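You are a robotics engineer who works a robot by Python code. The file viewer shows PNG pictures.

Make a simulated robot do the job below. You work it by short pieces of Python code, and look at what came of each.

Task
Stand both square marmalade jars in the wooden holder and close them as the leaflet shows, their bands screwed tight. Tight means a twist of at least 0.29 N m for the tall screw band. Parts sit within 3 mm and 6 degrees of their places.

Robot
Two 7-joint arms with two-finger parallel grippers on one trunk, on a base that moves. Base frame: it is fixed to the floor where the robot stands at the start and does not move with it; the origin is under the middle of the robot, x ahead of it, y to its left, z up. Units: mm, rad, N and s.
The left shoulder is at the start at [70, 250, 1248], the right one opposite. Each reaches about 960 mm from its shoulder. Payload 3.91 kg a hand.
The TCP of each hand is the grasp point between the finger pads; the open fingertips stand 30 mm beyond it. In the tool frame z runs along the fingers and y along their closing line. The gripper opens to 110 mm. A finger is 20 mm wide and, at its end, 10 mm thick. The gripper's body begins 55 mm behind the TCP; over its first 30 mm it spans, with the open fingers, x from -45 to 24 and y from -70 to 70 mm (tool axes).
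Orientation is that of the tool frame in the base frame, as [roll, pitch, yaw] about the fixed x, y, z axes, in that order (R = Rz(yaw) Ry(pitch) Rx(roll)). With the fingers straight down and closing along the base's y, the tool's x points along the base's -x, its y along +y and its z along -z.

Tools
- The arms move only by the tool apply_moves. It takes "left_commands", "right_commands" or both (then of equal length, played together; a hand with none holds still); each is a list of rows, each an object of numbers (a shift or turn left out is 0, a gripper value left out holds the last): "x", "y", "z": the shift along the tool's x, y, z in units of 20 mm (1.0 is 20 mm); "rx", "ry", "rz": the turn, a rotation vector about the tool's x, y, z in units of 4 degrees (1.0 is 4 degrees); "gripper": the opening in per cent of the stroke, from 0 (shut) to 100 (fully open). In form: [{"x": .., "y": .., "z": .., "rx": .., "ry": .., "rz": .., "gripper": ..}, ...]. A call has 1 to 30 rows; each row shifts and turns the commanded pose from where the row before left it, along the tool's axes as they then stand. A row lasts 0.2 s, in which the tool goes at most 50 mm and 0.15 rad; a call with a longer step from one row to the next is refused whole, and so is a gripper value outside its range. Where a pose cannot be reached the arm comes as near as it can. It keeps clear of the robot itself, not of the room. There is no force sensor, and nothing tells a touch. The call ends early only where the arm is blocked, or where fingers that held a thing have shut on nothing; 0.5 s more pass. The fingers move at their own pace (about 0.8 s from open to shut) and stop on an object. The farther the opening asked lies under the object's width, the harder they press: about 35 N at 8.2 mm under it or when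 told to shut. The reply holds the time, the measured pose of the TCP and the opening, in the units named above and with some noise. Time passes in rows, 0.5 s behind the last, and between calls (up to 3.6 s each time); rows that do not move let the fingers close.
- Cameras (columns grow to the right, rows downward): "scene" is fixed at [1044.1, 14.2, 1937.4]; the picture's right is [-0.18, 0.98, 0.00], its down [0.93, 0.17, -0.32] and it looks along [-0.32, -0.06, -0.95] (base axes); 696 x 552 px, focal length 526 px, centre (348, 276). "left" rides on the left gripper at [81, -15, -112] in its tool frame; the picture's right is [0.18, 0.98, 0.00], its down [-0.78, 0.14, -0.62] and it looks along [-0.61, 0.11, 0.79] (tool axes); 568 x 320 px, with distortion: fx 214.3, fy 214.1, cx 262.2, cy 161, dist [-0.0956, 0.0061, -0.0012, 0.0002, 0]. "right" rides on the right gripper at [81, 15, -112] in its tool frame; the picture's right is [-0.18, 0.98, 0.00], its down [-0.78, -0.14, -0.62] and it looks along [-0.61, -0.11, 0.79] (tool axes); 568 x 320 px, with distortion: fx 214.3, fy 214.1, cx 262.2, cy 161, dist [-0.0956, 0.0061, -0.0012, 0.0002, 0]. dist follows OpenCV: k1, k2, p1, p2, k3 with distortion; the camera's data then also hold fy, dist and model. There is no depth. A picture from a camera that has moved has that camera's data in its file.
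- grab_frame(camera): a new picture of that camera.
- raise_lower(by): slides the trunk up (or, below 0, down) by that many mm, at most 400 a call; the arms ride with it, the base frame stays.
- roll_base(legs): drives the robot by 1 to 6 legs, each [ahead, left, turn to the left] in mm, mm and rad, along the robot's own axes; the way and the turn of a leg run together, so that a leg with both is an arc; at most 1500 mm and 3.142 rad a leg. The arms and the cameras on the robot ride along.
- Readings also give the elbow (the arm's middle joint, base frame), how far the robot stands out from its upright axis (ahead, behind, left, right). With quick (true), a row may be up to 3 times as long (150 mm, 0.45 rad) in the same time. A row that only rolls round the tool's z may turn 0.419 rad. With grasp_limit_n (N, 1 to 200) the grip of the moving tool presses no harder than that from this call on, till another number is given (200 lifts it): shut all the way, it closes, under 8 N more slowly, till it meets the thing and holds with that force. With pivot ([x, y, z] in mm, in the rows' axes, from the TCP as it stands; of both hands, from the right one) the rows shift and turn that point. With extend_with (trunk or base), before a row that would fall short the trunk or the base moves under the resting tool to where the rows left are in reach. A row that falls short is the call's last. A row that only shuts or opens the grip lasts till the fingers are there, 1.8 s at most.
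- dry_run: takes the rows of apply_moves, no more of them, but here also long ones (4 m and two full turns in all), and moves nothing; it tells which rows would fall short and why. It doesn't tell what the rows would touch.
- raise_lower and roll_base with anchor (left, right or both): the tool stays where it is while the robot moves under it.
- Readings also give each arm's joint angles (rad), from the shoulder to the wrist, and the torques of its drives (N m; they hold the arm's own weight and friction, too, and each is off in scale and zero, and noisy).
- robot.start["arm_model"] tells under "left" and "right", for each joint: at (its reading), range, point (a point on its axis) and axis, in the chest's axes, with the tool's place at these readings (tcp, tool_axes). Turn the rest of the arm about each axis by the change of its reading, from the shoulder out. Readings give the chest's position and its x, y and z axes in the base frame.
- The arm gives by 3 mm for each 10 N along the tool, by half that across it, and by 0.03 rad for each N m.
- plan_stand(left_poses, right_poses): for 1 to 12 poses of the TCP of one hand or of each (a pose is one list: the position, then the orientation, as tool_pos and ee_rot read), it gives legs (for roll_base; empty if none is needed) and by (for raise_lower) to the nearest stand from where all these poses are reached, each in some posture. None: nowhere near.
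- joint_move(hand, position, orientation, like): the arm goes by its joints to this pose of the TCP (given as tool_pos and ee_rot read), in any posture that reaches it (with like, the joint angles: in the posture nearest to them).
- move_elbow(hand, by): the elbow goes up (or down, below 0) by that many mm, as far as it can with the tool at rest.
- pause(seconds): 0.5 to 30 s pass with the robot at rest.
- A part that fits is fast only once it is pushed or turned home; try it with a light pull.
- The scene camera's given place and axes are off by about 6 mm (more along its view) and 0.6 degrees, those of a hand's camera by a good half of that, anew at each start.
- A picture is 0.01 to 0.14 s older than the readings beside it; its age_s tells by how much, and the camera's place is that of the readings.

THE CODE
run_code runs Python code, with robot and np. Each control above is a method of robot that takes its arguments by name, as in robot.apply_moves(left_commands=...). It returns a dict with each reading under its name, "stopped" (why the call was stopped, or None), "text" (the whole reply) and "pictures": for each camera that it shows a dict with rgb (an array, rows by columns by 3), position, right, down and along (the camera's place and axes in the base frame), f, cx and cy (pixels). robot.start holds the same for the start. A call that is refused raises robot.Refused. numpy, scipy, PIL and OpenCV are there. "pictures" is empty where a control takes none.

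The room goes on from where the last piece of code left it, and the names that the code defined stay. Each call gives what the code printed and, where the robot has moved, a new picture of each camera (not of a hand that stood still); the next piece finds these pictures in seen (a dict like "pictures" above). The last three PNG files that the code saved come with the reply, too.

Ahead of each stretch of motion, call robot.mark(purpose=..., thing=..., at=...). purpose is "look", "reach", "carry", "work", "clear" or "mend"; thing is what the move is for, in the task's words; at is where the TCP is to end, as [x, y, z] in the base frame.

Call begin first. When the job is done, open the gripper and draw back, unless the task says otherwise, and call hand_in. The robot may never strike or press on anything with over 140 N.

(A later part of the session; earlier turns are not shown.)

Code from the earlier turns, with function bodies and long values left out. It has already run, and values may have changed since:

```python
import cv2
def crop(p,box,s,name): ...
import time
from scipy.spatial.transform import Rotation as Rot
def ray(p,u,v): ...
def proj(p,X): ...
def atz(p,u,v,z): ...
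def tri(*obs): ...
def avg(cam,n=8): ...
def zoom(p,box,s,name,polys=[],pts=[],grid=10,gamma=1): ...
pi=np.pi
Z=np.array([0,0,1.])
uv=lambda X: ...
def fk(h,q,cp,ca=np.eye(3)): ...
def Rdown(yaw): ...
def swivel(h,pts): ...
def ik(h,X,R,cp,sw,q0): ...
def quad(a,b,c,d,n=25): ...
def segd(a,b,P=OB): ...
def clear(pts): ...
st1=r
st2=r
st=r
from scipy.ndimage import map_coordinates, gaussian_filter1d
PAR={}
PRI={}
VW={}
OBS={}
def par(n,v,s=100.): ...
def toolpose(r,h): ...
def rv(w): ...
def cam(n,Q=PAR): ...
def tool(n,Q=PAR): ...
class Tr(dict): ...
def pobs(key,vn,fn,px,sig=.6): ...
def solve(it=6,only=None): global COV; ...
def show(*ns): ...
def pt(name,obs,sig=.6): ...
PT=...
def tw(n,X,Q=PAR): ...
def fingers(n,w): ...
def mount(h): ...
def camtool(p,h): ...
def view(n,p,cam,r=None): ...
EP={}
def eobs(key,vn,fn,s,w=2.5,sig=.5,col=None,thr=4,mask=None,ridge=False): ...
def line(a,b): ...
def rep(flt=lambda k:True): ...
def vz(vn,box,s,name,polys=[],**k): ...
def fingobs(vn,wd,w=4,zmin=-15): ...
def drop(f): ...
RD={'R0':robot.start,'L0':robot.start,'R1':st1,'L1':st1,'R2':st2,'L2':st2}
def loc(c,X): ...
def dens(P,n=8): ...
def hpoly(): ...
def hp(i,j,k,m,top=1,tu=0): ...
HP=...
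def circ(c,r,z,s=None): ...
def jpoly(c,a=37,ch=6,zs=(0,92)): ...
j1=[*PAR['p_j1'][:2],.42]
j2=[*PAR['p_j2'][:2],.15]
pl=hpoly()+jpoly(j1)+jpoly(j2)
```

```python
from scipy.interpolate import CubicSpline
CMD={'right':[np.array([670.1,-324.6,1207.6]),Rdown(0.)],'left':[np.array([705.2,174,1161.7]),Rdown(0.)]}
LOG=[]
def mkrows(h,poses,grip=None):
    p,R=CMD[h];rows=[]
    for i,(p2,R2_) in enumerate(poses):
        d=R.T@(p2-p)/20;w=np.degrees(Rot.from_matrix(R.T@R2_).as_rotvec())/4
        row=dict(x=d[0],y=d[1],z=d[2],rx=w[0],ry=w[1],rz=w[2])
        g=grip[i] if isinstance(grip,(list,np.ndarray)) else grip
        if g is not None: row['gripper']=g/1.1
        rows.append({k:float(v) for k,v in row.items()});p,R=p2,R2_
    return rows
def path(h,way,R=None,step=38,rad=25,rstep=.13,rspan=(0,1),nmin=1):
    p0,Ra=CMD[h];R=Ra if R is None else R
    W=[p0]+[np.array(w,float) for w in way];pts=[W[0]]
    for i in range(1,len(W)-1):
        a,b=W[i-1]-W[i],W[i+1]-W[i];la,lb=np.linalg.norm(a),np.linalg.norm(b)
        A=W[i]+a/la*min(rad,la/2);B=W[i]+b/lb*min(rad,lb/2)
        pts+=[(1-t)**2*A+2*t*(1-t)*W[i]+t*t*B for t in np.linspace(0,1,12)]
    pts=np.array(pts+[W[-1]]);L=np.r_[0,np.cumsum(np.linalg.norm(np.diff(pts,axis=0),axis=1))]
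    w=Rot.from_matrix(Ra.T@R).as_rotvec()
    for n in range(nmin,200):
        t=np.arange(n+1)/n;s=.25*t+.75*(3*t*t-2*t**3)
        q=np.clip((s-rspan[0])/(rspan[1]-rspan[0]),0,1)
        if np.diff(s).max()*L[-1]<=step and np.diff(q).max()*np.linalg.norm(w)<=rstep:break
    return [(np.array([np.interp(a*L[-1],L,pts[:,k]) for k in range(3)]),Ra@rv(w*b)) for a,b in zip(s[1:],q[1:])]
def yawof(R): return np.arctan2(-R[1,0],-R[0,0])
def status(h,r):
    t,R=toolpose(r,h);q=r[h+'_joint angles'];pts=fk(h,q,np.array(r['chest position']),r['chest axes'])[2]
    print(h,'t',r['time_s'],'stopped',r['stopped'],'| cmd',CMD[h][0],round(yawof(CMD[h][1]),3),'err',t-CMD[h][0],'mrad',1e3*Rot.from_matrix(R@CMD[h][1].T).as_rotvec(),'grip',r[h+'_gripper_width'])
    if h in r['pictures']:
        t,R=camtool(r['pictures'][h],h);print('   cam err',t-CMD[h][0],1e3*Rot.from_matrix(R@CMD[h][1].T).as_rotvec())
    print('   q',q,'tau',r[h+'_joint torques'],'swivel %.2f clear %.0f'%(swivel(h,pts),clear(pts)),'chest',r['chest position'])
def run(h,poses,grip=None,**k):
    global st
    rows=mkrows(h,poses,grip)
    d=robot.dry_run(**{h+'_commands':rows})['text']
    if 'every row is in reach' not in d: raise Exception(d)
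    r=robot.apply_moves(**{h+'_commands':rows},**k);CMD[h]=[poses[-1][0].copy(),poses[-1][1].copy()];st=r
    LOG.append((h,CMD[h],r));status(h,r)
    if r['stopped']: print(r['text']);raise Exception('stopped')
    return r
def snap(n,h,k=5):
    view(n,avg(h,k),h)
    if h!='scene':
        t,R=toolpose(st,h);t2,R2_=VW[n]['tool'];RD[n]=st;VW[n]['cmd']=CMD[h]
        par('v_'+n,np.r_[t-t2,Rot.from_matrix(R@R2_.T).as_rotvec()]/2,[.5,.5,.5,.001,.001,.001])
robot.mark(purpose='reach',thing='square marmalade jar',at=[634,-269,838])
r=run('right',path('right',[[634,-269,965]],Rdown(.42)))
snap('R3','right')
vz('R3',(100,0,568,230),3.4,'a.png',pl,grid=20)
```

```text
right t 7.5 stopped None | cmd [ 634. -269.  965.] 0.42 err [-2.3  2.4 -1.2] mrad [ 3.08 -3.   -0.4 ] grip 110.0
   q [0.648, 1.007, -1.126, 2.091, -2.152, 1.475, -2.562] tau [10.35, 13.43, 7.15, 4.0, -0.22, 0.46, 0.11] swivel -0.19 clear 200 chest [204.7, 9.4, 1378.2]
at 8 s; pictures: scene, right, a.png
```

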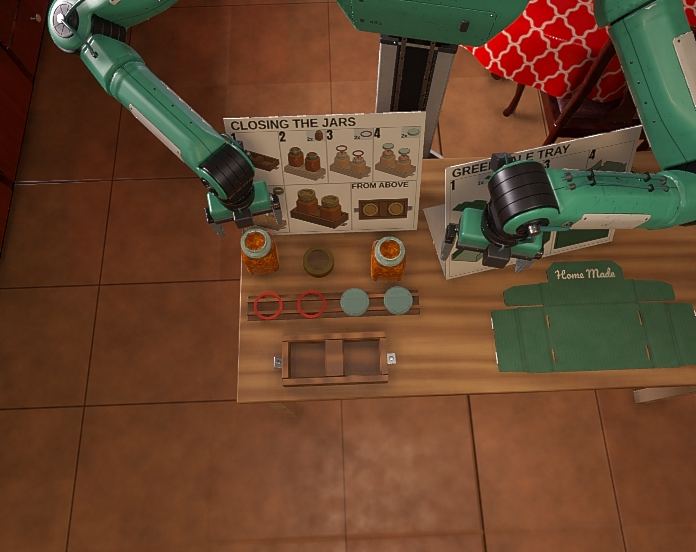

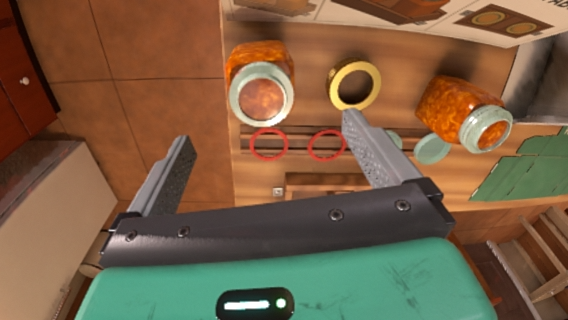

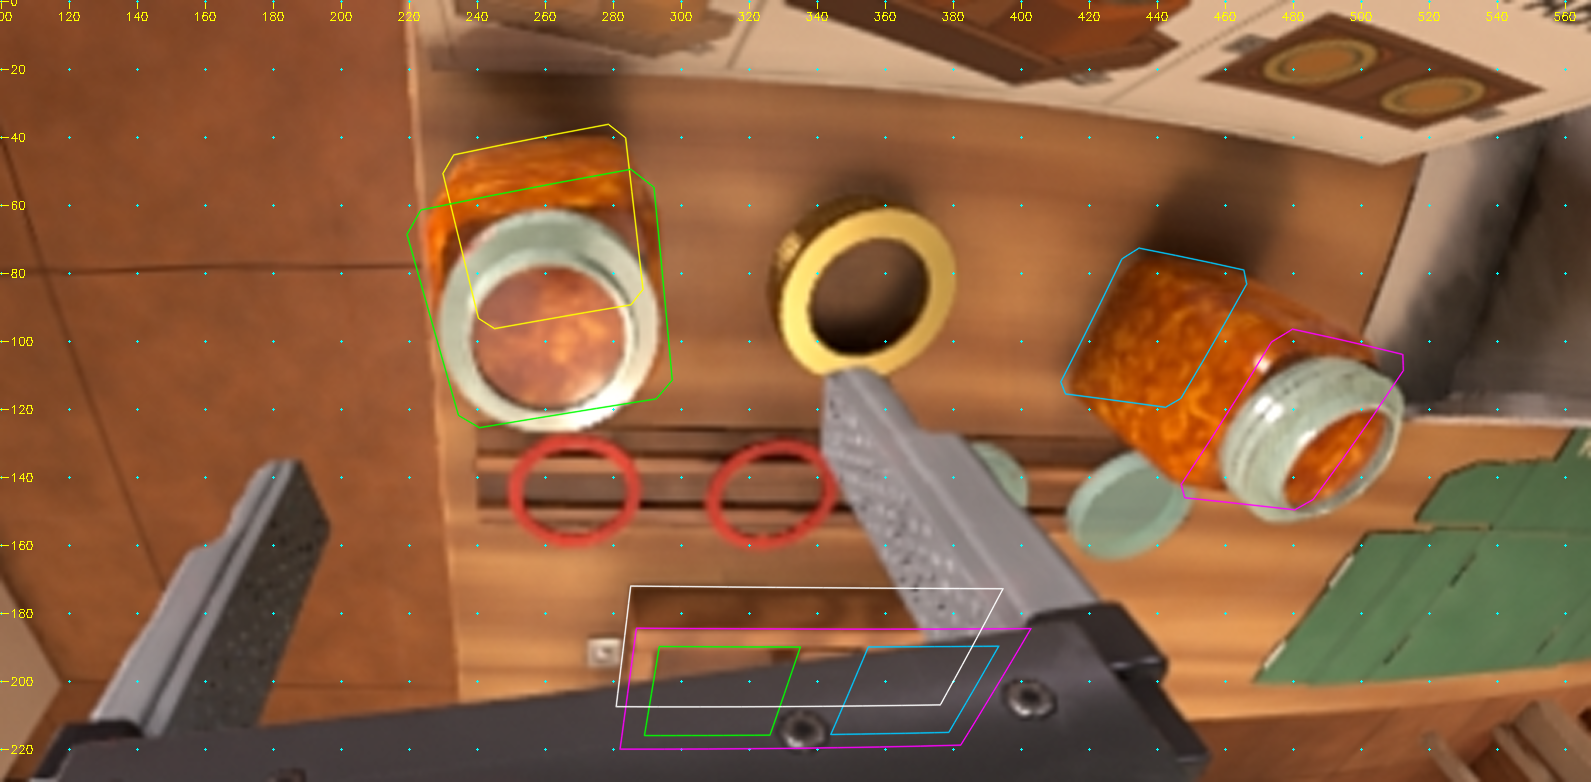

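```python
t,R=VW['R3']['tool'];print(t-CMD['right'][0],1e3*Rot.from_matrix(R@CMD['right'][1].T).as_rotvec(), r['pictures'].keys())
vz('R3',(210,30,390,165),8,'a.png')
vz('R3',(400,65,525,170),11,'b.png')
```

```text
[-2.92  2.   -0.24] [ 0.77 -4.25  1.09] dict_keys([])
at 8 s; pictures: a.png, b.png
```

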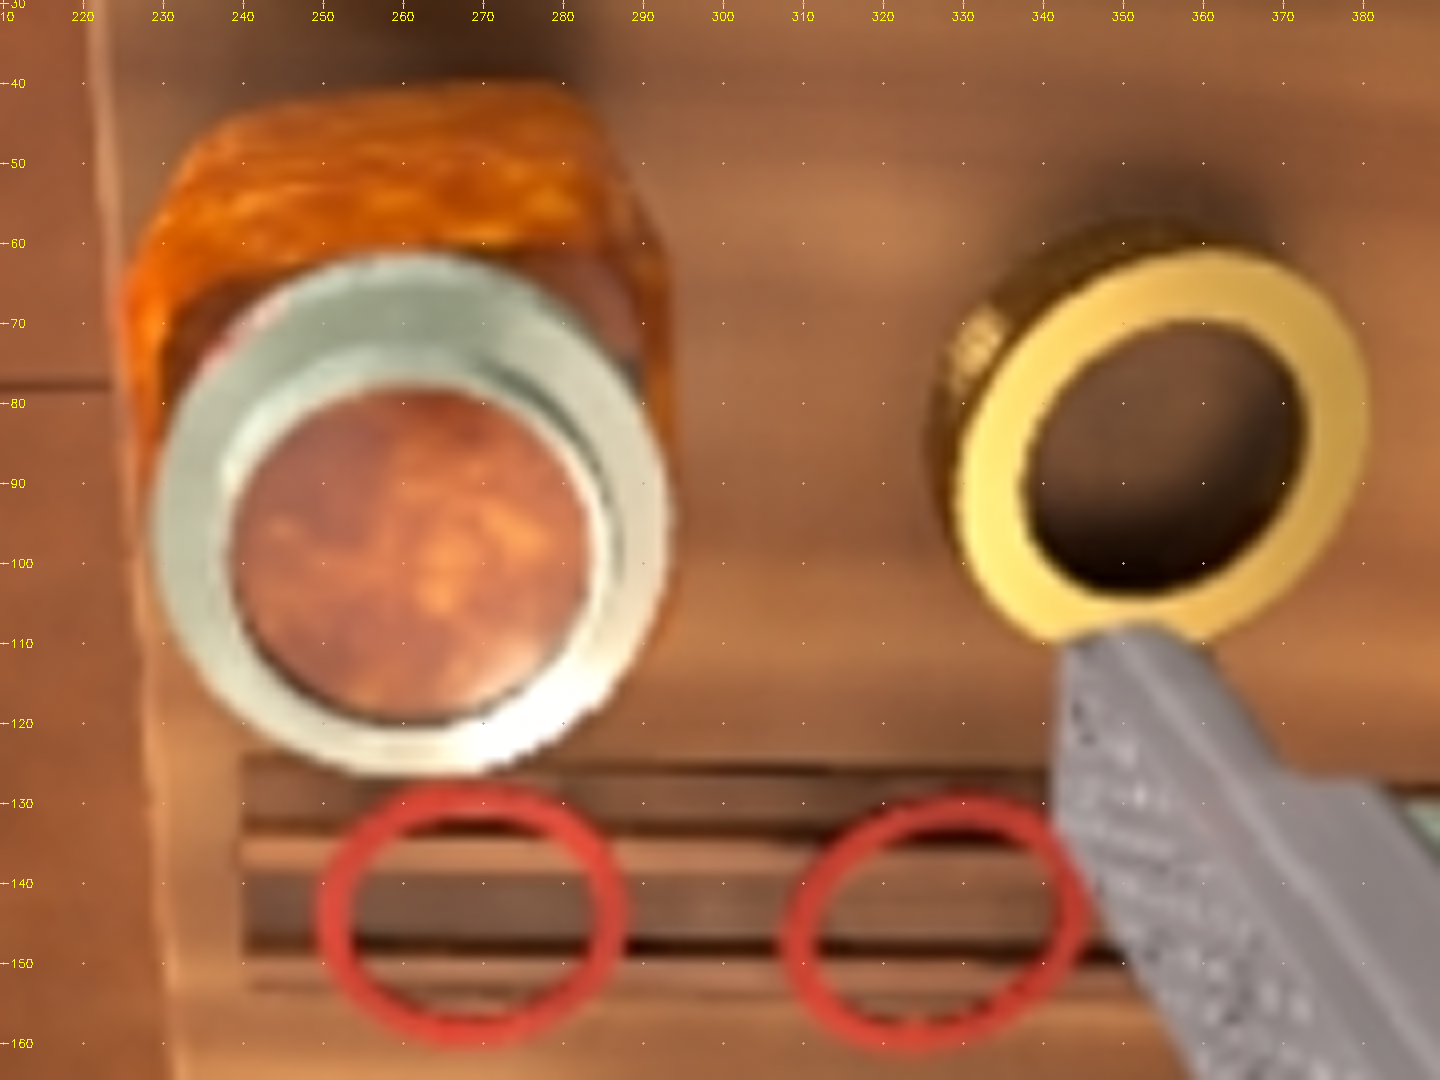

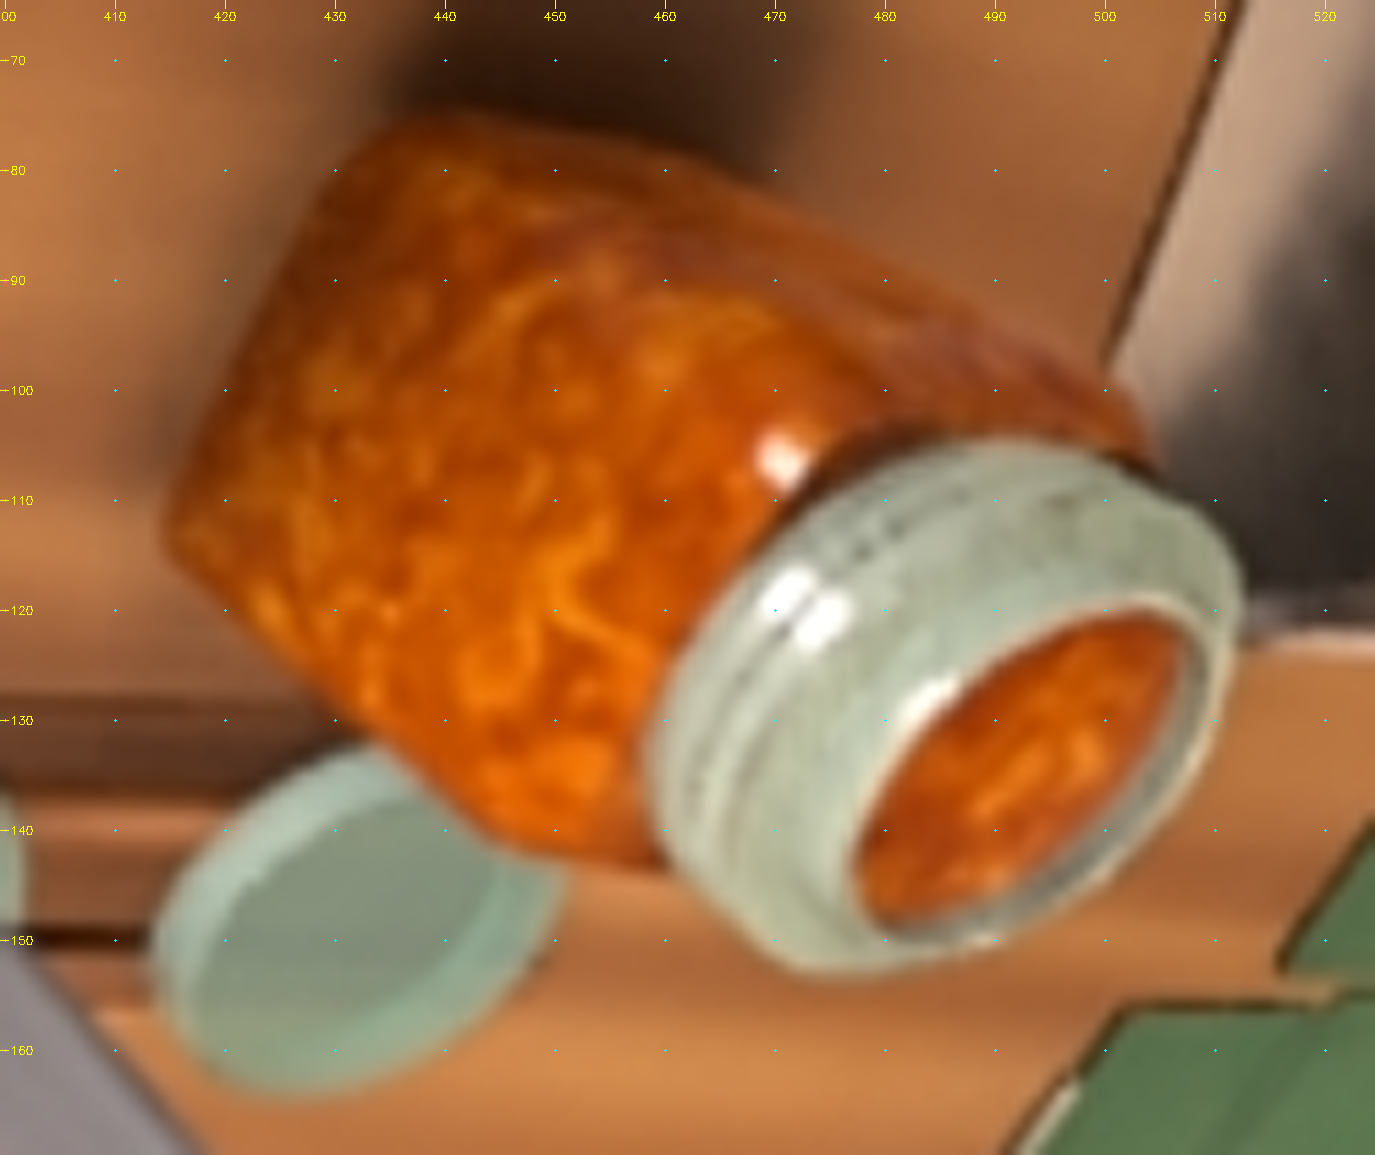

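```python
def occl(vn,wd=110,objs=[],dil=2):
    c=cam(vn);m=np.zeros(c['rgb'].shape[:2],np.uint8);sets=list(objs)
    if 'tool' in VW[vn]:
        for s in(-1,1):
            sets.append(tw(vn,[[x,s*(wd/2+y),z] for x in(-10,10) for y in(0,10) for z in(30,0,-30,-55)]))
            sets.append(tw(vn,[[x,s*(wd/2+y),z] for x in(-10,10) for y in(0,16) for z in(8,-25,-55)]))
        sets.append(tw(vn,[[23,y,z] for y in(-75,-30,0,30,75) for z in(-55,-80,-100)]))
    for X in sets: cv2.fillConvexPoly(m,cv2.convexHull(np.round(proj(c,X)).astype(np.int32)),1)
    m=cv2.dilate(m,np.ones((2*dil+1,2*dil+1),np.uint8))
    return lambda px:m[np.clip(np.round(px[:,1]).astype(int),0,m.shape[0]-1),np.clip(np.round(px[:,0]).astype(int),0,m.shape[1]-1)]==0
def cylobs(key,vn,g,col,mask=None,hole=False,part='all',w=2,n=48,thr=5,sig=.4):
    """g(Q)->(cx,cy,r,z0,z1)"""
    o=cam(vn)['position']
    def facing(c,s): return (o[0]-c[0])*np.cos(s)+(o[1]-c[1])*np.sin(s)-c[2]>0
    c0=np.array(g(PAR))
    def fn(Q,s):
        c=g(Q);return circ(c,c[2],np.where(facing(c0,np.round(s,2))!=hole,c[3],c[4]),s)
    s=np.round(np.linspace(0,2*pi,n,endpoint=False),2)
    if part=='far':s=s[(o[0]-c0[0])*np.cos(s)+(o[1]-c0[1])*np.sin(s)<0]
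    if part=='near':s=s[facing(c0,s)]
    return eobs(key,vn,fn,s,w,sig,col,thr,mask)
par('J1',[*PAR['p_j1'][:2],.42],[10,10,.2]);par('J2',[*PAR['p_j2'][:2],.15],[10,10,.2])
par('Jd',[21.5,116,3,31,109],[3,8,2,3,8])  # mouth r, height, marmalade depth, seat r, seat height
for a,b in[('G1','p_r1'),('G2','p_r2'),('L1','p_l1'),('L2','p_l2'),('B1','p_b1')]:par(a,PAR[b][:2],10)
par('Gd',[32,26,12,3],[3,3,6,1.5]);par('Ld',[32.5,10],[3,5]);par('Bd',[35.5,25,22],[3,3,8])
RED=np.array([1,-1.5,0.]);GRN=np.array([-1,.7,.7])
def jocc(n,dz=0): return np.concatenate(jpoly(PAR[n],36,8,(dz,dz+88))+[circ(PAR[n],32,PAR['zt'][0]+dz+112)])
def jarobs(vn,n,mask,w=2,zb=lambda Q:Q['zt'][0]):
    cylobs(n+'m',vn,lambda Q:(*Q[n][:2],Q['Jd'][0],zb(Q)+Q['Jd'][1]-Q['Jd'][2],zb(Q)+Q['Jd'][1]),GRN,mask,True,w=w,thr=8)
    cylobs(n+'s',vn,lambda Q:(*Q[n][:2],Q['Jd'][3],zb(Q)+Q['Jd'][4],zb(Q)+Q['Jd'][4]),-GRN,mask,part='far',w=w,thr=8)
def ringobs(vn,n,mask,w=2):
    zb=lambda Q:Q['zt'][0]+Q['Gd'][2]
    cylobs(n+'o',vn,lambda Q:(*Q[n],Q['Gd'][0],zb(Q),zb(Q)+Q['Gd'][3]),-RED,mask,w=w)
    cylobs(n+'i',vn,lambda Q:(*Q[n],Q['Gd'][1],zb(Q),zb(Q)+Q['Gd'][3]),RED,mask,True,w=w)
def lidobs(vn,n,mask,w=2):
    zb=lambda Q:Q['zt'][0]+Q['Gd'][2]
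    cylobs(n+'o',vn,lambda Q:(*Q[n],Q['Ld'][0],zb(Q),zb(Q)+Q['Ld'][1]),-GRN,mask,w=w)
def bandobs(vn,n,mask,w=2,col=np.array([.3,1,0])):
    z=lambda Q:Q['zt'][0]+Q['Bd'][2]
    cylobs(n+'o',vn,lambda Q:(*Q[n],Q['Bd'][0],z(Q),z(Q)),-col,mask,w=w)
    cylobs(n+'i',vn,lambda Q:(*Q[n],Q['Bd'][1],z(Q),z(Q)),col,mask,w=w)
pt('sL',[('R3',277.5,191.3)]);pt('jBR',[('R3',506,47.8)])
drop(lambda k:k[0][:2]=='p_')
for w in(2.5,1.5):
    for vn in['S0','R0','R1','R2','R3','L0','L2']:
        m0=occl(vn);m1=occl(vn,objs=[jocc('J1'),jocc('J2')])
        for n in['J1','J2']:jarobs(vn,n,m0,w)
        for n in['G1','G2']:ringobs(vn,n,m1,w)
        for n in['L1','L2']:lidobs(vn,n,m1,w)
        if vn[0]=='R':bandobs(vn,'B1',m1,w)
    t=time.time();solve(4);print(time.time()-t)
show('m_scene','m_left','m_right','fing','v_R3','H','Hd','zt','J1','J2','Jd','G1','G2','Gd','L1','L2','Ld','B1','Bd');rep(lambda k:k[0][0]!='f')
def jround(c,a,rc,zs):
    P=[[sx*(a-rc)+rc*np.cos(t),sy*(a-rc)+rc*np.sin(t)] for k,(sx,sy) in enumerate([(1,1),(-1,1),(-1,-1),(1,-1)]) for t in np.linspace(k*pi/2,(k+1)*pi/2,6)]
    return [loc(c,np.c_[P,np.full(len(P),z)]) for z in zs]
zt=PAR['zt'][0];pl=jround(PAR['J1'],35,12,[zt+3,zt+82])+jround(PAR['J2'],35,12,[zt+3,zt+82])
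vz('R3',(210,30,525,175),5,'a.png',pl);vz('S0',(230,220,420,325),8,'b.png',pl);vz('R2',(250,0,370,90),10,'c.png',pl)
```

```text
0.8112063407897949
0.8120682239532471
m_scene [ 4.2   1.92  1.75  9.35 -3.71 -3.95] +- [3.57 3.79 1.86 3.23 2.97 1.29]
m_left [ 2.35 -0.97 -2.1  -8.19 -0.54 -4.61] +- [0.22 0.59 1.64 1.81 1.16 0.9 ]
m_right [-2.68 -2.26  4.42 -5.82  5.89  3.73] +- [0.2  0.57 1.57 1.58 1.13 0.85]
fing [ 9.88 29.97  1.42] +- [0.56 0.4  0.55]
v_R3 [ 0.27 -0.17 -0.43  1.27  1.43 -0.64] +- [0.37 0.38 0.37 0.83 0.87 0.75]
H [842.26 -52.32   0.22] +- [1.16 0.51 0.  ]
Hd [ 40.27  60.23  14.2  788.31] +- [0.23 0.31 0.42 1.77]
zt [754.02] +- [2.06]
J1 [ 634.15 -269.09    0.42] +- [1.02 0.35 0.2 ]
J2 [599.85  26.56   0.15] +- [1.02 0.42 0.2 ]
Jd [ 22.65 115.07   4.5   32.56 109.22] +- [0.13 1.34 0.46 0.17 1.32]
G1 [ 748.05 -227.5 ] +- [1.12 0.42]
G2 [ 726.25 -129.91] +- [1.1  0.39]
Gd [33.37 25.59 12.34  3.46] +- [0.14 0.14 1.26 0.44]
L1 [703.78 -32.61] +- [1.09 0.44]
L2 [681.49  65.15] +- [1.1  0.47]
Ld [32.34 11.65] +- [0.15 0.49]
B1 [ 619.19 -135.51] +- [1.08 0.51]
Bd [36.86 25.18 23.42] +- [0.16 0.15 1.53]
J1m/S0 n48 -0.10~0.24; J1s/S0 n23 0.07~0.19; J2m/S0 n48 -0.04~0.28; J2s/S0 n24 -0.05~0.13; G1o/S0 n48 -0.11~0.37; G1i/S0 n47 -0.04~0.43; G2o/S0 n48 -0.03~0.27; G2i/S0 n48 0.01~0.45; L1o/S0 n48 0.06~0.26; L2o/S0 n48 -0.05~0.24; J1m/R0 n48 -0.15~0.35; J1s/R0 n24 0.10~0.17; J2m/R0 n48 0.11~0.37; J2s/R0 n24 -0.06~0.18; G1o/R0 n27 -0.13~0.22; G1i/R0 n24 0.06~0.31; L1o/R0 n32 -0.11~0.16; L2o/R0 n22 0.01~0.14; B1o/R0 n23 -0.11~0.17; B1i/R0 n24 0.11~0.16; J1m/R1 n42 -0.02~0.36; J1s/R1 n24 -0.02~0.23; J2m/R1 n48 0.19~0.12; J2s/R1 n19 -0.08~0.15; G1o/R1 n35 -0.21~0.28; G1i/R1 n39 0.37~0.32; G2o/R1 n6 -0.26~0.07; L1o/R1 n38 -0.04~0.20; L2o/R1 n24 0.01~0.12; B1o/R1 n48 -0.19~0.18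; B1i/R1 n48 0.18~0.15; J1m/R2 n48 0.10~0.16; J1s/R2 n24 -0.13~0.18; J2s/R2 n4 0.01~0.08; G1o/R2 n48 -0.07~0.16; G1i/R2 n47 0.13~0.40; G2o/R2 n48 -0.07~0.28; G2i/R2 n48 0.13~0.42; L1o/R2 n48 -0.07~0.20; L2o/R2 n43 -0.06~0.14; B1o/R2 n25 0.00~0.14; B1i/R2 n25 -0.00~0.11; J1m/R3 n36 -0.34~0.35; J1s/R3 n24 0.08~0.17; J2m/R3 n48 0.15~0.28; J2s/R3 n22 -0.14~0.53; G1o/R3 n42 0.17~0.26; G1i/R3 n43 -0.30~0.44; G2o/R3 n36 0.27~0.16; G2i/R3 n38 -0.20~0.49; L1o/R3 n8 0.05~0.23; L2o/R3 n33 -0.05~0.11; B1o/R3 n40 0.15~0.16; B1i/R3 n48 -0.16~0.17; J1m/L0 n25 -0.06~0.24; J1s/L0 n8 -0.04~0.22; J2m/L0 n13 0.11~0.29; J2s/L0 n7 0.06~0.11; G1o/L0 n48 0.02~0.25; G1i/L0 n48 0.28~0.41; G2o/L0 n37 -0.10~0.27; G2i/L0 n44 0.18~0.39; L2o/L0 n29 0.11~0.28; J1s/L2 n5 -0.06~0.17; G1o/L2 n48 -0.04~0.22; G1i/L2 n48 0.15~0.37; G2o/L2 n48 0.05~0.22; G2i/L2 n46 0.07~0.45; L1o/L2 n48 0.17~0.34; L2o/L2 n48 -0.01~0.26
at 8 s; pictures: a.png, b.png, c.png
```

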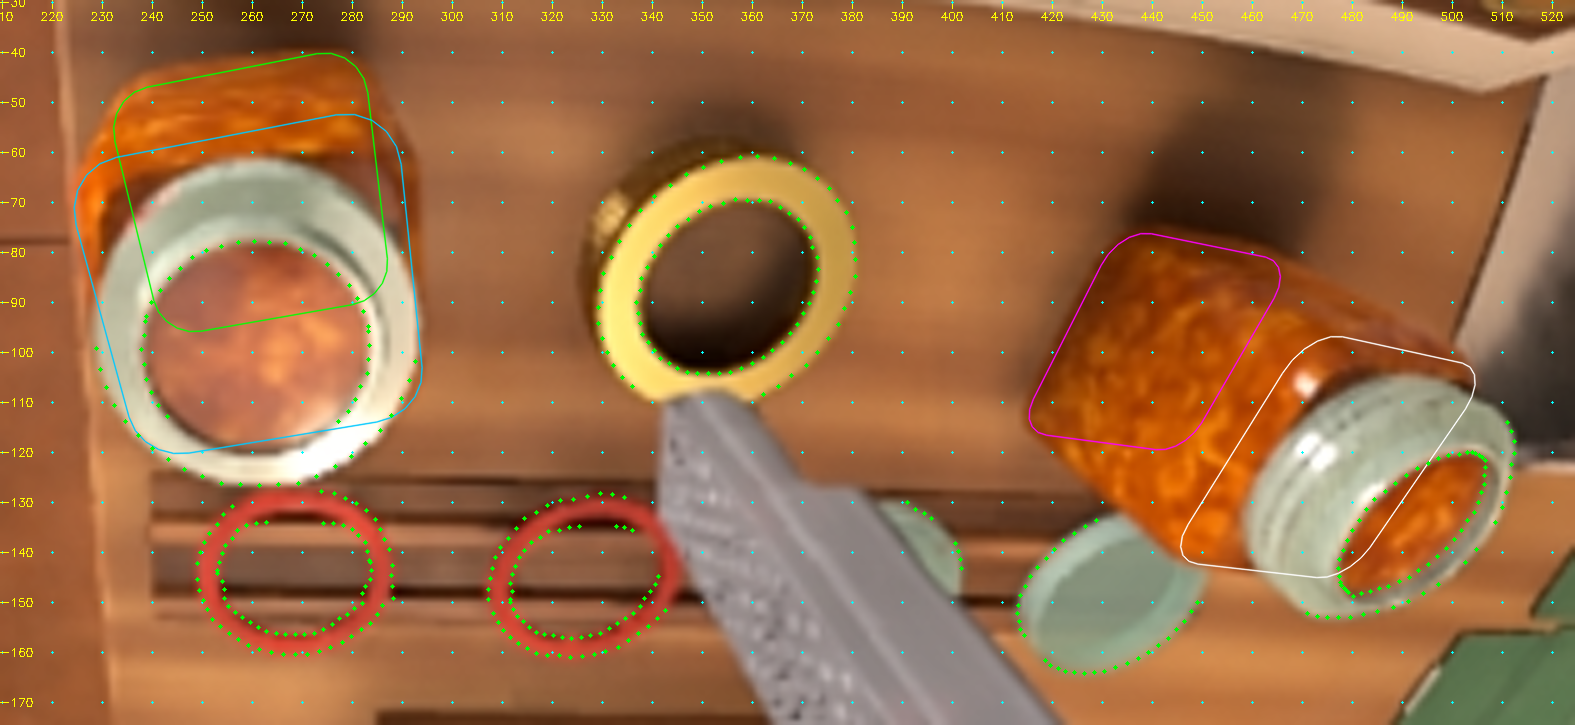

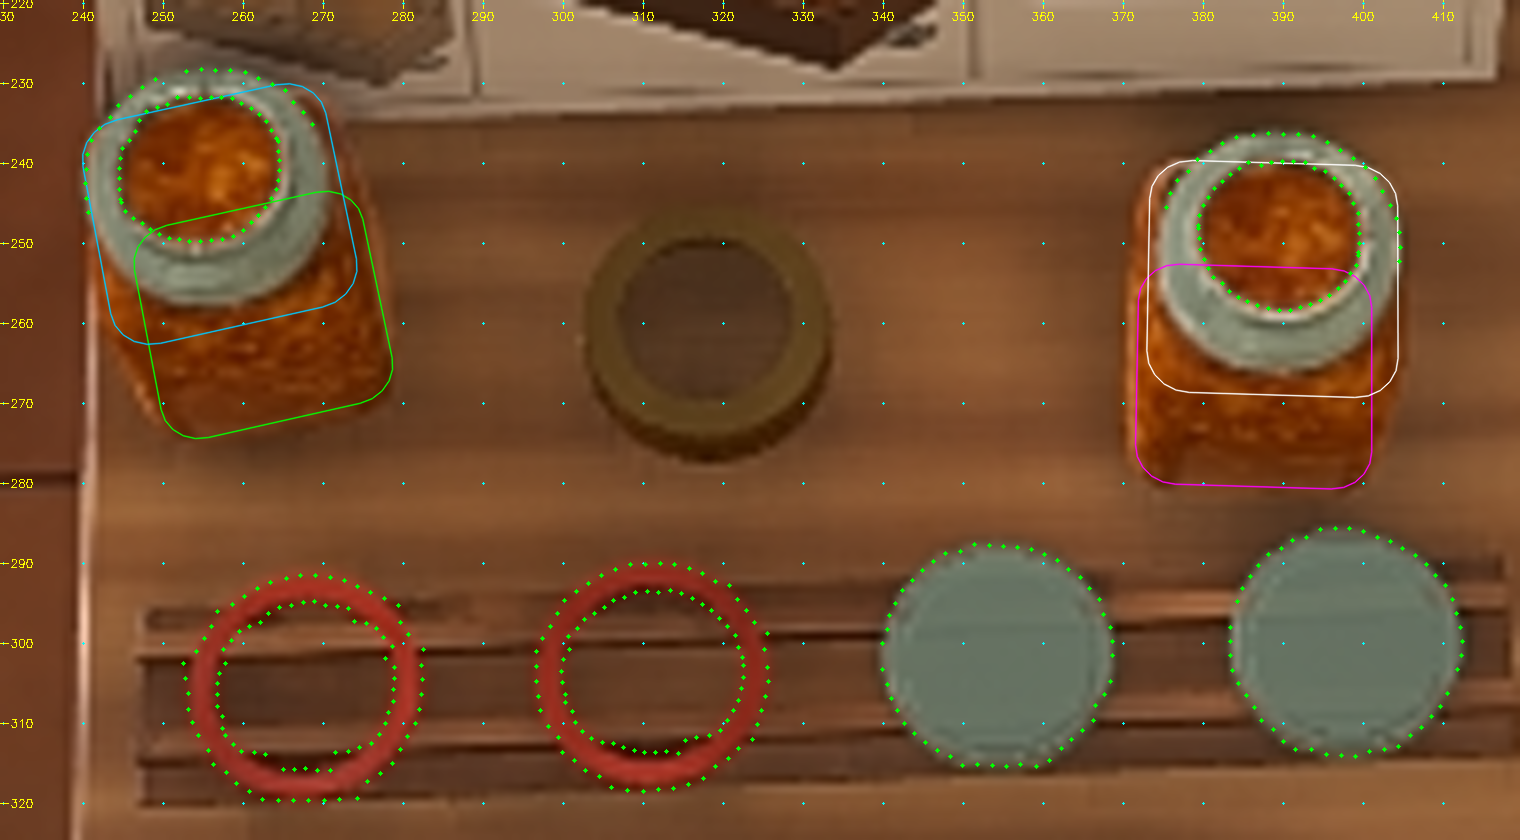

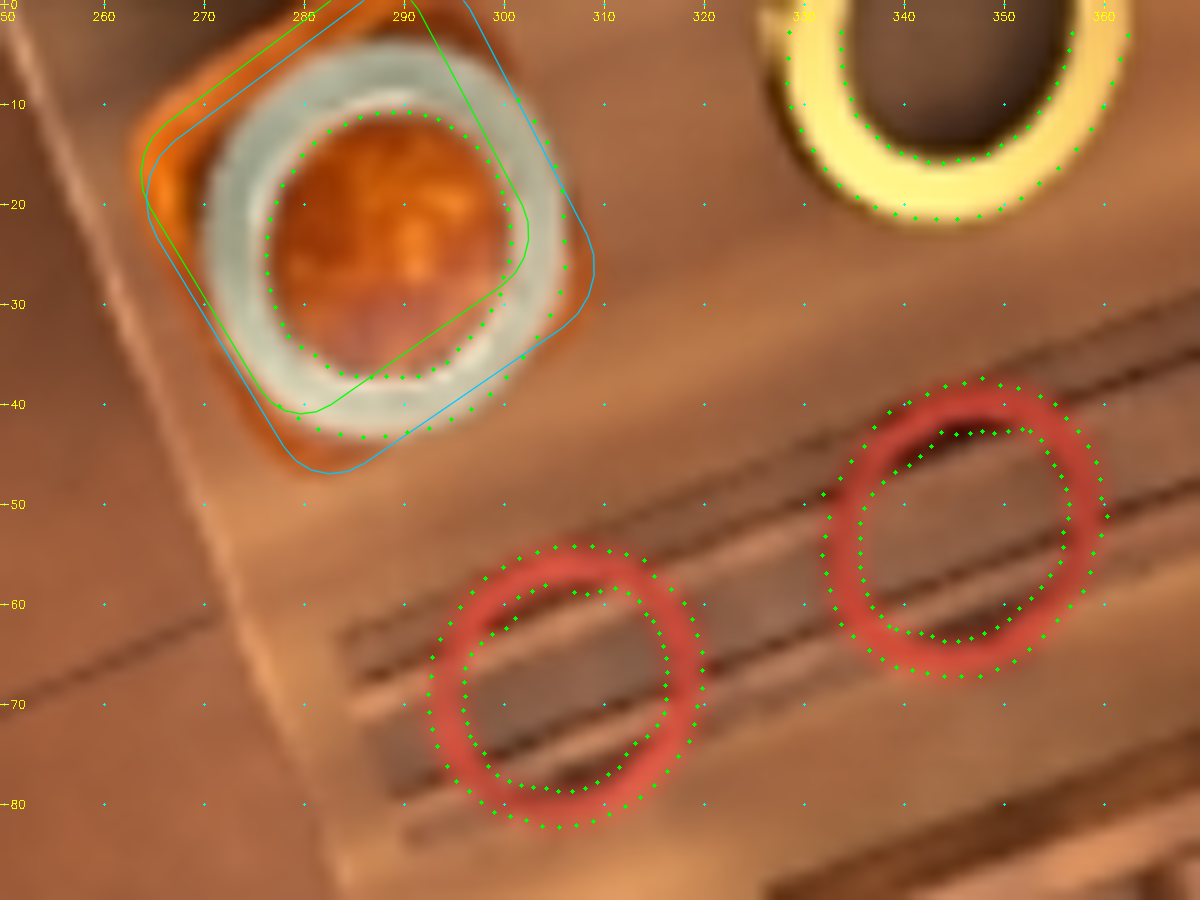

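```python
par('Jb',[36,6,3,80],[3,2,3,10])
def sqr(c,a,n,z,s):
    r=a/(np.abs(np.cos(s))**n+np.abs(np.sin(s))**n)**(1/n);return loc(c,np.c_[r*np.cos(s),r*np.sin(s),z+0*s])
def bodyobs(vn,n,mask,w=2,zb=lambda Q:Q['zt'][0]):
    s=np.round(np.linspace(0,2*pi,80,endpoint=False),2);a,e=PAR['Jb'][:2]
    X=sqr(PAR[n],a,e,0,s);t=sqr(PAR[n],a,e,0,s+1e-3)-X;d=cam(vn)['position']-X
    fc=(d[:,0]*t[:,1]-d[:,1]*t[:,0])>0
    for nm,sel,k in[('bb',fc,2),('bt',~fc,3)]:
        if sel.sum()>1: eobs(n+nm,vn,lambda Q,s,k=k:sqr(Q[n],Q['Jb'][0],Q['Jb'][1],zb(Q)+Q['Jb'][k],s),s[sel],w,.6,[-.25,0,1],2.5,mask)
def nocc(n,dz=0): return np.concatenate([circ(PAR[n],34,PAR['zt'][0]+dz+z) for z in(92,109)]+[circ(PAR[n],25,PAR['zt'][0]+dz+116)])
for w in(3,2,1.5):
    for vn in['S0','R0','R1','R2','R3','L0']:
        for n in['J1','J2']:bodyobs(vn,n,occl(vn,objs=[nocc(n)],dil=1),w)
    solve(3)
show('J1','J2','Jb','zt');print(PAR['J1'][2],PAR['J2'][2]);rep(lambda k:k[0][2:3]=='b' and k[0][0]=='J')
ss=np.linspace(0,2*pi,80)
def jbody(n,dz=0): return [sqr(PAR[n],*PAR['Jb'][:2],PAR['zt'][0]+z+dz,ss) for z in PAR['Jb'][2:]]
pl=jbody('J1')+jbody('J2')
vz('R3',(210,30,525,175),5,'a.png',pl);vz('S0',(230,220,420,290),8,'b.png',pl)
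```

```text
J1 [ 633.68 -269.11    0.37] +- [1.01 0.34 0.01]
J2 [599.37  26.54   0.17] +- [1.   0.41 0.01]
Jb [36.67  5.1   2.26 80.06] +- [0.2  0.25 1.25 1.31]
zt [753.14] +- [1.97]
0.37352901699881663 0.16722348120013916
J1bb/S0 n32 0.36~0.69; J1bt/S0 n5 -0.48~0.42; J2bb/S0 n34 0.41~0.48; J2bt/S0 n6 -0.34~0.23; J1bb/R0 n35 0.05~0.53; J1bt/R0 n10 -0.62~0.30; J2bb/R0 n37 -0.05~0.48; J2bt/R0 n10 -0.18~0.42; J1bb/R1 n35 0.30~0.53; J1bt/R1 n10 -0.84~0.30; J2bb/R1 n39 0.18~0.35; J2bt/R1 n9 0.39~0.24; J1bb/R2 n16 0.46~0.14; J1bt/R2 n34 -0.57~0.46; J2bb/R2 n4 -0.11~0.09; J1bb/R3 n21 0.10~0.51; J1bt/R3 n13 -0.33~0.59; J2bb/R3 n34 0.09~0.37; J2bt/R3 n10 -0.02~0.28; J1bb/L0 n37 -0.16~0.46; J1bt/L0 n6 0.98~0.19; J2bb/L0 n22 0.37~0.72; J2bt/L0 n6 0.32~0.41
at 8 s; pictures: a.png, b.png
```

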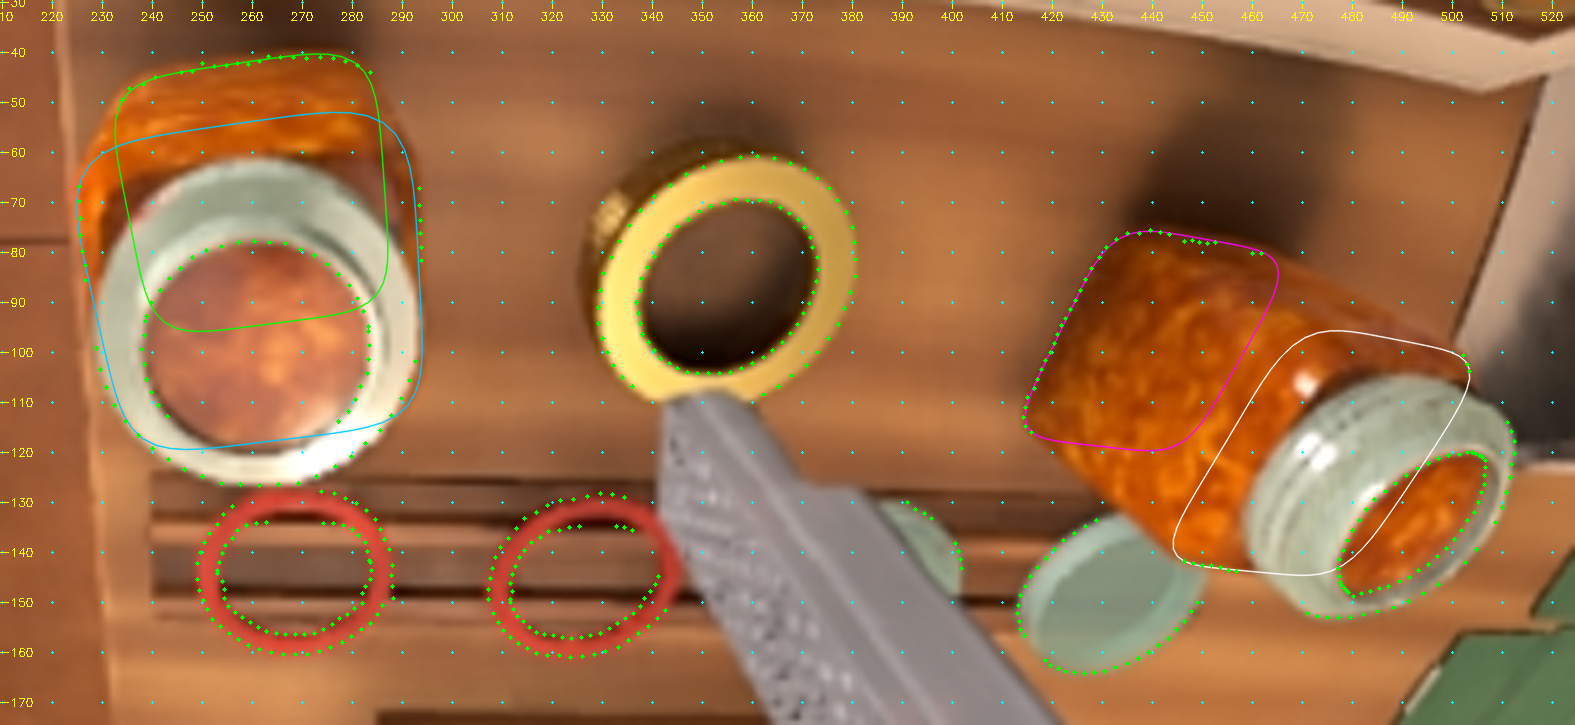

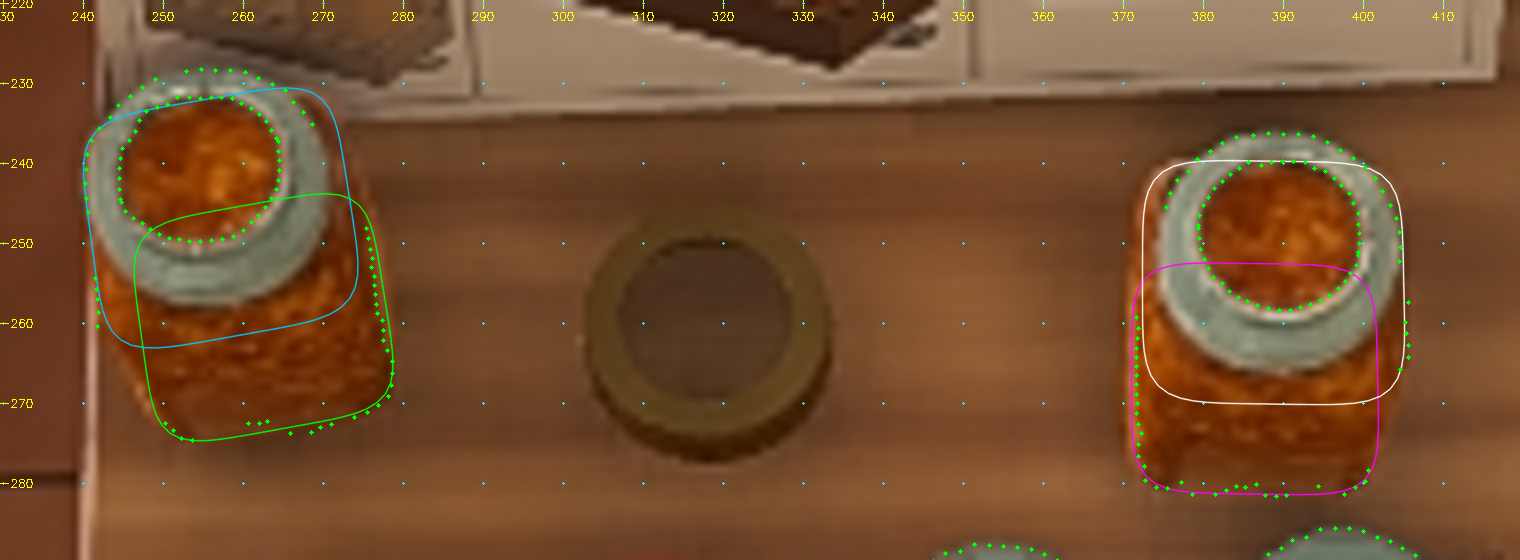

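```python
CMD['right'][0]=CMD['right'][0]+[-2.2,1.8,-.6]
r=run('right',path('right',[[633.8,-269.1,831]],Rdown(.38),step=30),grip=98)
snap('R4','right')
def terr(n): 
    t,R=tool(n);c=VW[n]['cmd'];print(n,'tool-cmd',t-c[0],1e3*Rot.from_matrix(R@c[1].T).as_rotvec())
terr('R4')
def jcirc(n,dz=0):
    d=PAR['Jd'];z=PAR['zt'][0]+dz;return [circ(PAR[n],d[0],z+d[1]),circ(PAR[n],d[3],z+d[4])]
vz('R4',(100,0,568,230),3.4,'a.png',jbody('J1')+jcirc('J1')+hpoly(),grid=20)
```

```text
right t 9.1 stopped None | cmd [ 633.8 -269.1  831. ] 0.38 err [ 1.4 -0.7  0.4] mrad [5.56 6.54 2.58] grip 98.0
   q [0.529, 0.888, -1.216, 1.806, -2.299, 1.25, -2.604] tau [9.17, 12.95, 6.69, 5.35, -0.24, 0.29, 0.05] swivel -0.16 clear 125 chest [204.8, 9.4, 1378.2]
R4 tool-cmd [ 0.77 -0.53  0.24] [5.16 6.43 1.36]
at 9 s; pictures: scene, right, a.png
```

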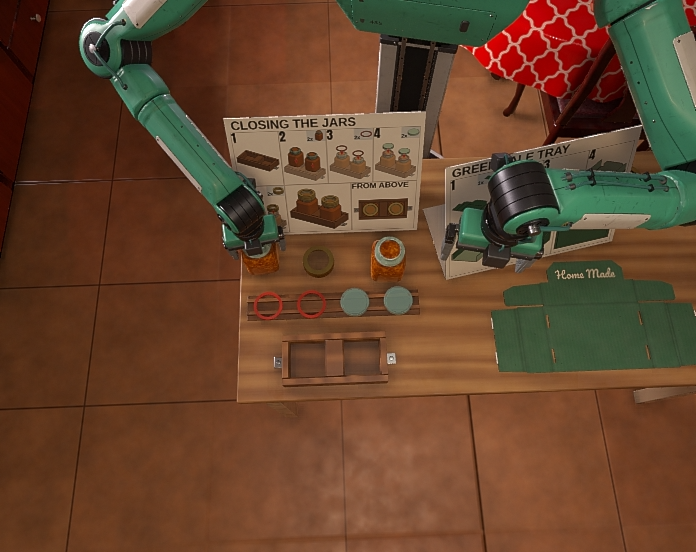

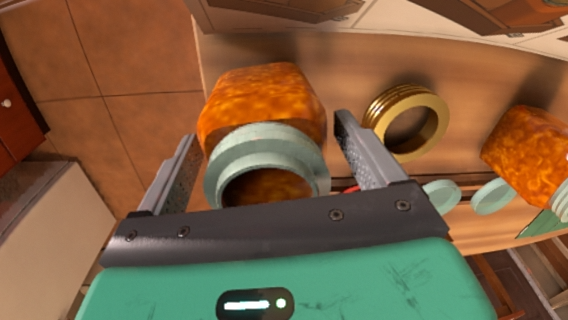

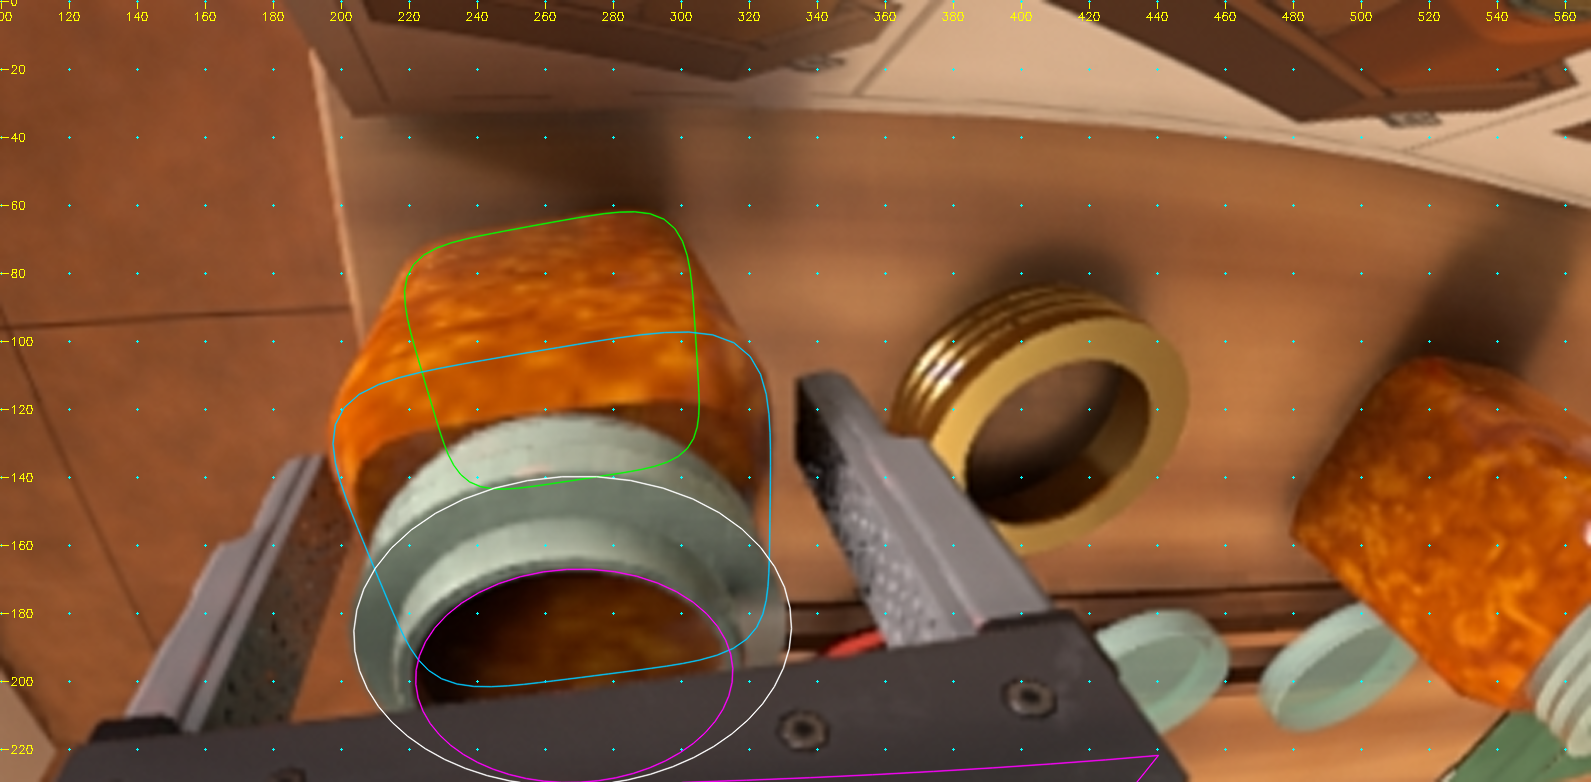

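```python
par('Jc',[25,25],2) # collar outer radius at foot / top
def neckobs(vn,n,mask,zb=lambda Q:Q['zt'][0],w=2):
    cylobs(n+'sn',vn,lambda Q:(*Q[n][:2],Q['Jd'][3],zb(Q)+Q['Jd'][4],zb(Q)+Q['Jd'][4]),[1,1,1],mask,part='near',w=w,thr=8)
    cylobs(n+'cn',vn,lambda Q:(*Q[n][:2],Q['Jc'][0],zb(Q)+Q['Jd'][4],zb(Q)+Q['Jd'][4]),[-1,-1,-1],mask,part='near',w=w,thr=8)
for w in(2.5,1.5):
    vn='R4';m0=occl(vn,98);m1=occl(vn,98,objs=[jocc('J1'),jocc('J2')])
    jarobs(vn,'J1',m0,w);neckobs(vn,'J1',m0,w=w);fingobs(vn,98,w)
    for n in['J1','J2']:bodyobs(vn,n,occl(vn,98,objs=[nocc(n)],dil=1),w)
    for n in['L1','L2']:lidobs(vn,n,m1,w)
    bandobs(vn,'B1',m1,w)
    solve(3)
show('m_scene','m_left','m_right','fing','v_R3','v_R4','H','Hd','zt','J1','J2','Jd','Jc','Jb','Gd','L1','L2','Ld','B1','Bd');rep(lambda k:k[1]=='R4');terr('R4')
vz('R4',(180,50,350,215),8,'a.png',jcirc('J1'))
zt=PAR['zt'][0]
vz('R4',(350,70,568,230),7,'b.png',[circ(PAR['B1'],36.8,zt),circ(PAR['B1'],33.5,zt)])
```

```text
m_scene [ 4.09  2.15  2.42 10.48 -3.77 -3.14] +- [3.38 3.59 1.66 3.01 2.8  1.22]
m_left [ 2.3  -0.68 -3.05 -5.74 -0.04 -4.29] +- [0.18 0.36 1.31 1.47 1.05 0.87]
m_right [-2.51 -1.96  3.56 -2.62  4.47  3.71] +- [0.16 0.33 1.28 1.11 0.94 0.76]
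fing [ 9.78 29.98  1.74] +- [0.13 0.4  0.43]
v_R3 [-0.01 -0.19 -0.42  1.58  1.78 -0.84] +- [0.3  0.3  0.33 0.79 0.84 0.7 ]
v_R4 [ 0.32  0.16 -0.01 -0.16  0.51  2.46] +- [0.33 0.3  0.36 0.74 0.92 0.81]
H [841.11 -52.81   0.22] +- [0.86 0.48 0.  ]
Hd [ 40.28  60.26  14.2  787.96] +- [0.23 0.31 0.42 1.45]
zt [753.4] +- [1.7]
J1 [ 633.05 -269.39    0.34] +- [0.72 0.27 0.01]
J2 [598.99  26.38   0.16] +- [0.73 0.38 0.01]
Jd [ 22.68 116.     4.65  32.88 109.41] +- [0.11 1.2  0.41 0.09 1.18]
Jc [25.99 25.  ] +- [0.11 2.  ]
Jb [36.77  5.12  2.22 80.77] +- [0.17 0.2  1.2  1.24]
Gd [33.4  25.55 12.92  3.3 ] +- [0.14 0.14 1.16 0.42]
L1 [702.59 -33.01] +- [0.78 0.4 ]
L2 [680.35  64.84] +- [0.79 0.44]
Ld [32.39 11.44] +- [0.14 0.36]
B1 [ 617.91 -135.86] +- [0.74 0.4 ]
Bd [36.65 25.31 24.35] +- [0.12 0.12 1.24]
J1m/R4 n20 0.00~0.34; J1sn/R4 n12 -0.14~0.48; J1cn/R4 n13 0.11~0.56; fb-1/R4 n15 -0.10~0.19; ft-1/R4 n8 0.35~0.22; ff-1/R4 n3 0.39~0.59; fb1/R4 n16 -0.02~0.37; ft1/R4 n8 -0.13~0.11; ff1/R4 n4 0.12~0.31; J1bb/R4 n19 -0.01~0.68; J1bt/R4 n11 -0.36~0.44; J2bb/R4 n36 -0.30~0.80; J2bt/R4 n5 -0.06~0.70; L2o/R4 n11 0.05~0.13; B1o/R4 n16 0.22~0.24; B1i/R4 n40 -0.10~0.38
R4 tool-cmd [ 0.46 -0.19  0.06] [4.59 6.83 2.61]
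at 9 s; pictures: a.png, b.png
```

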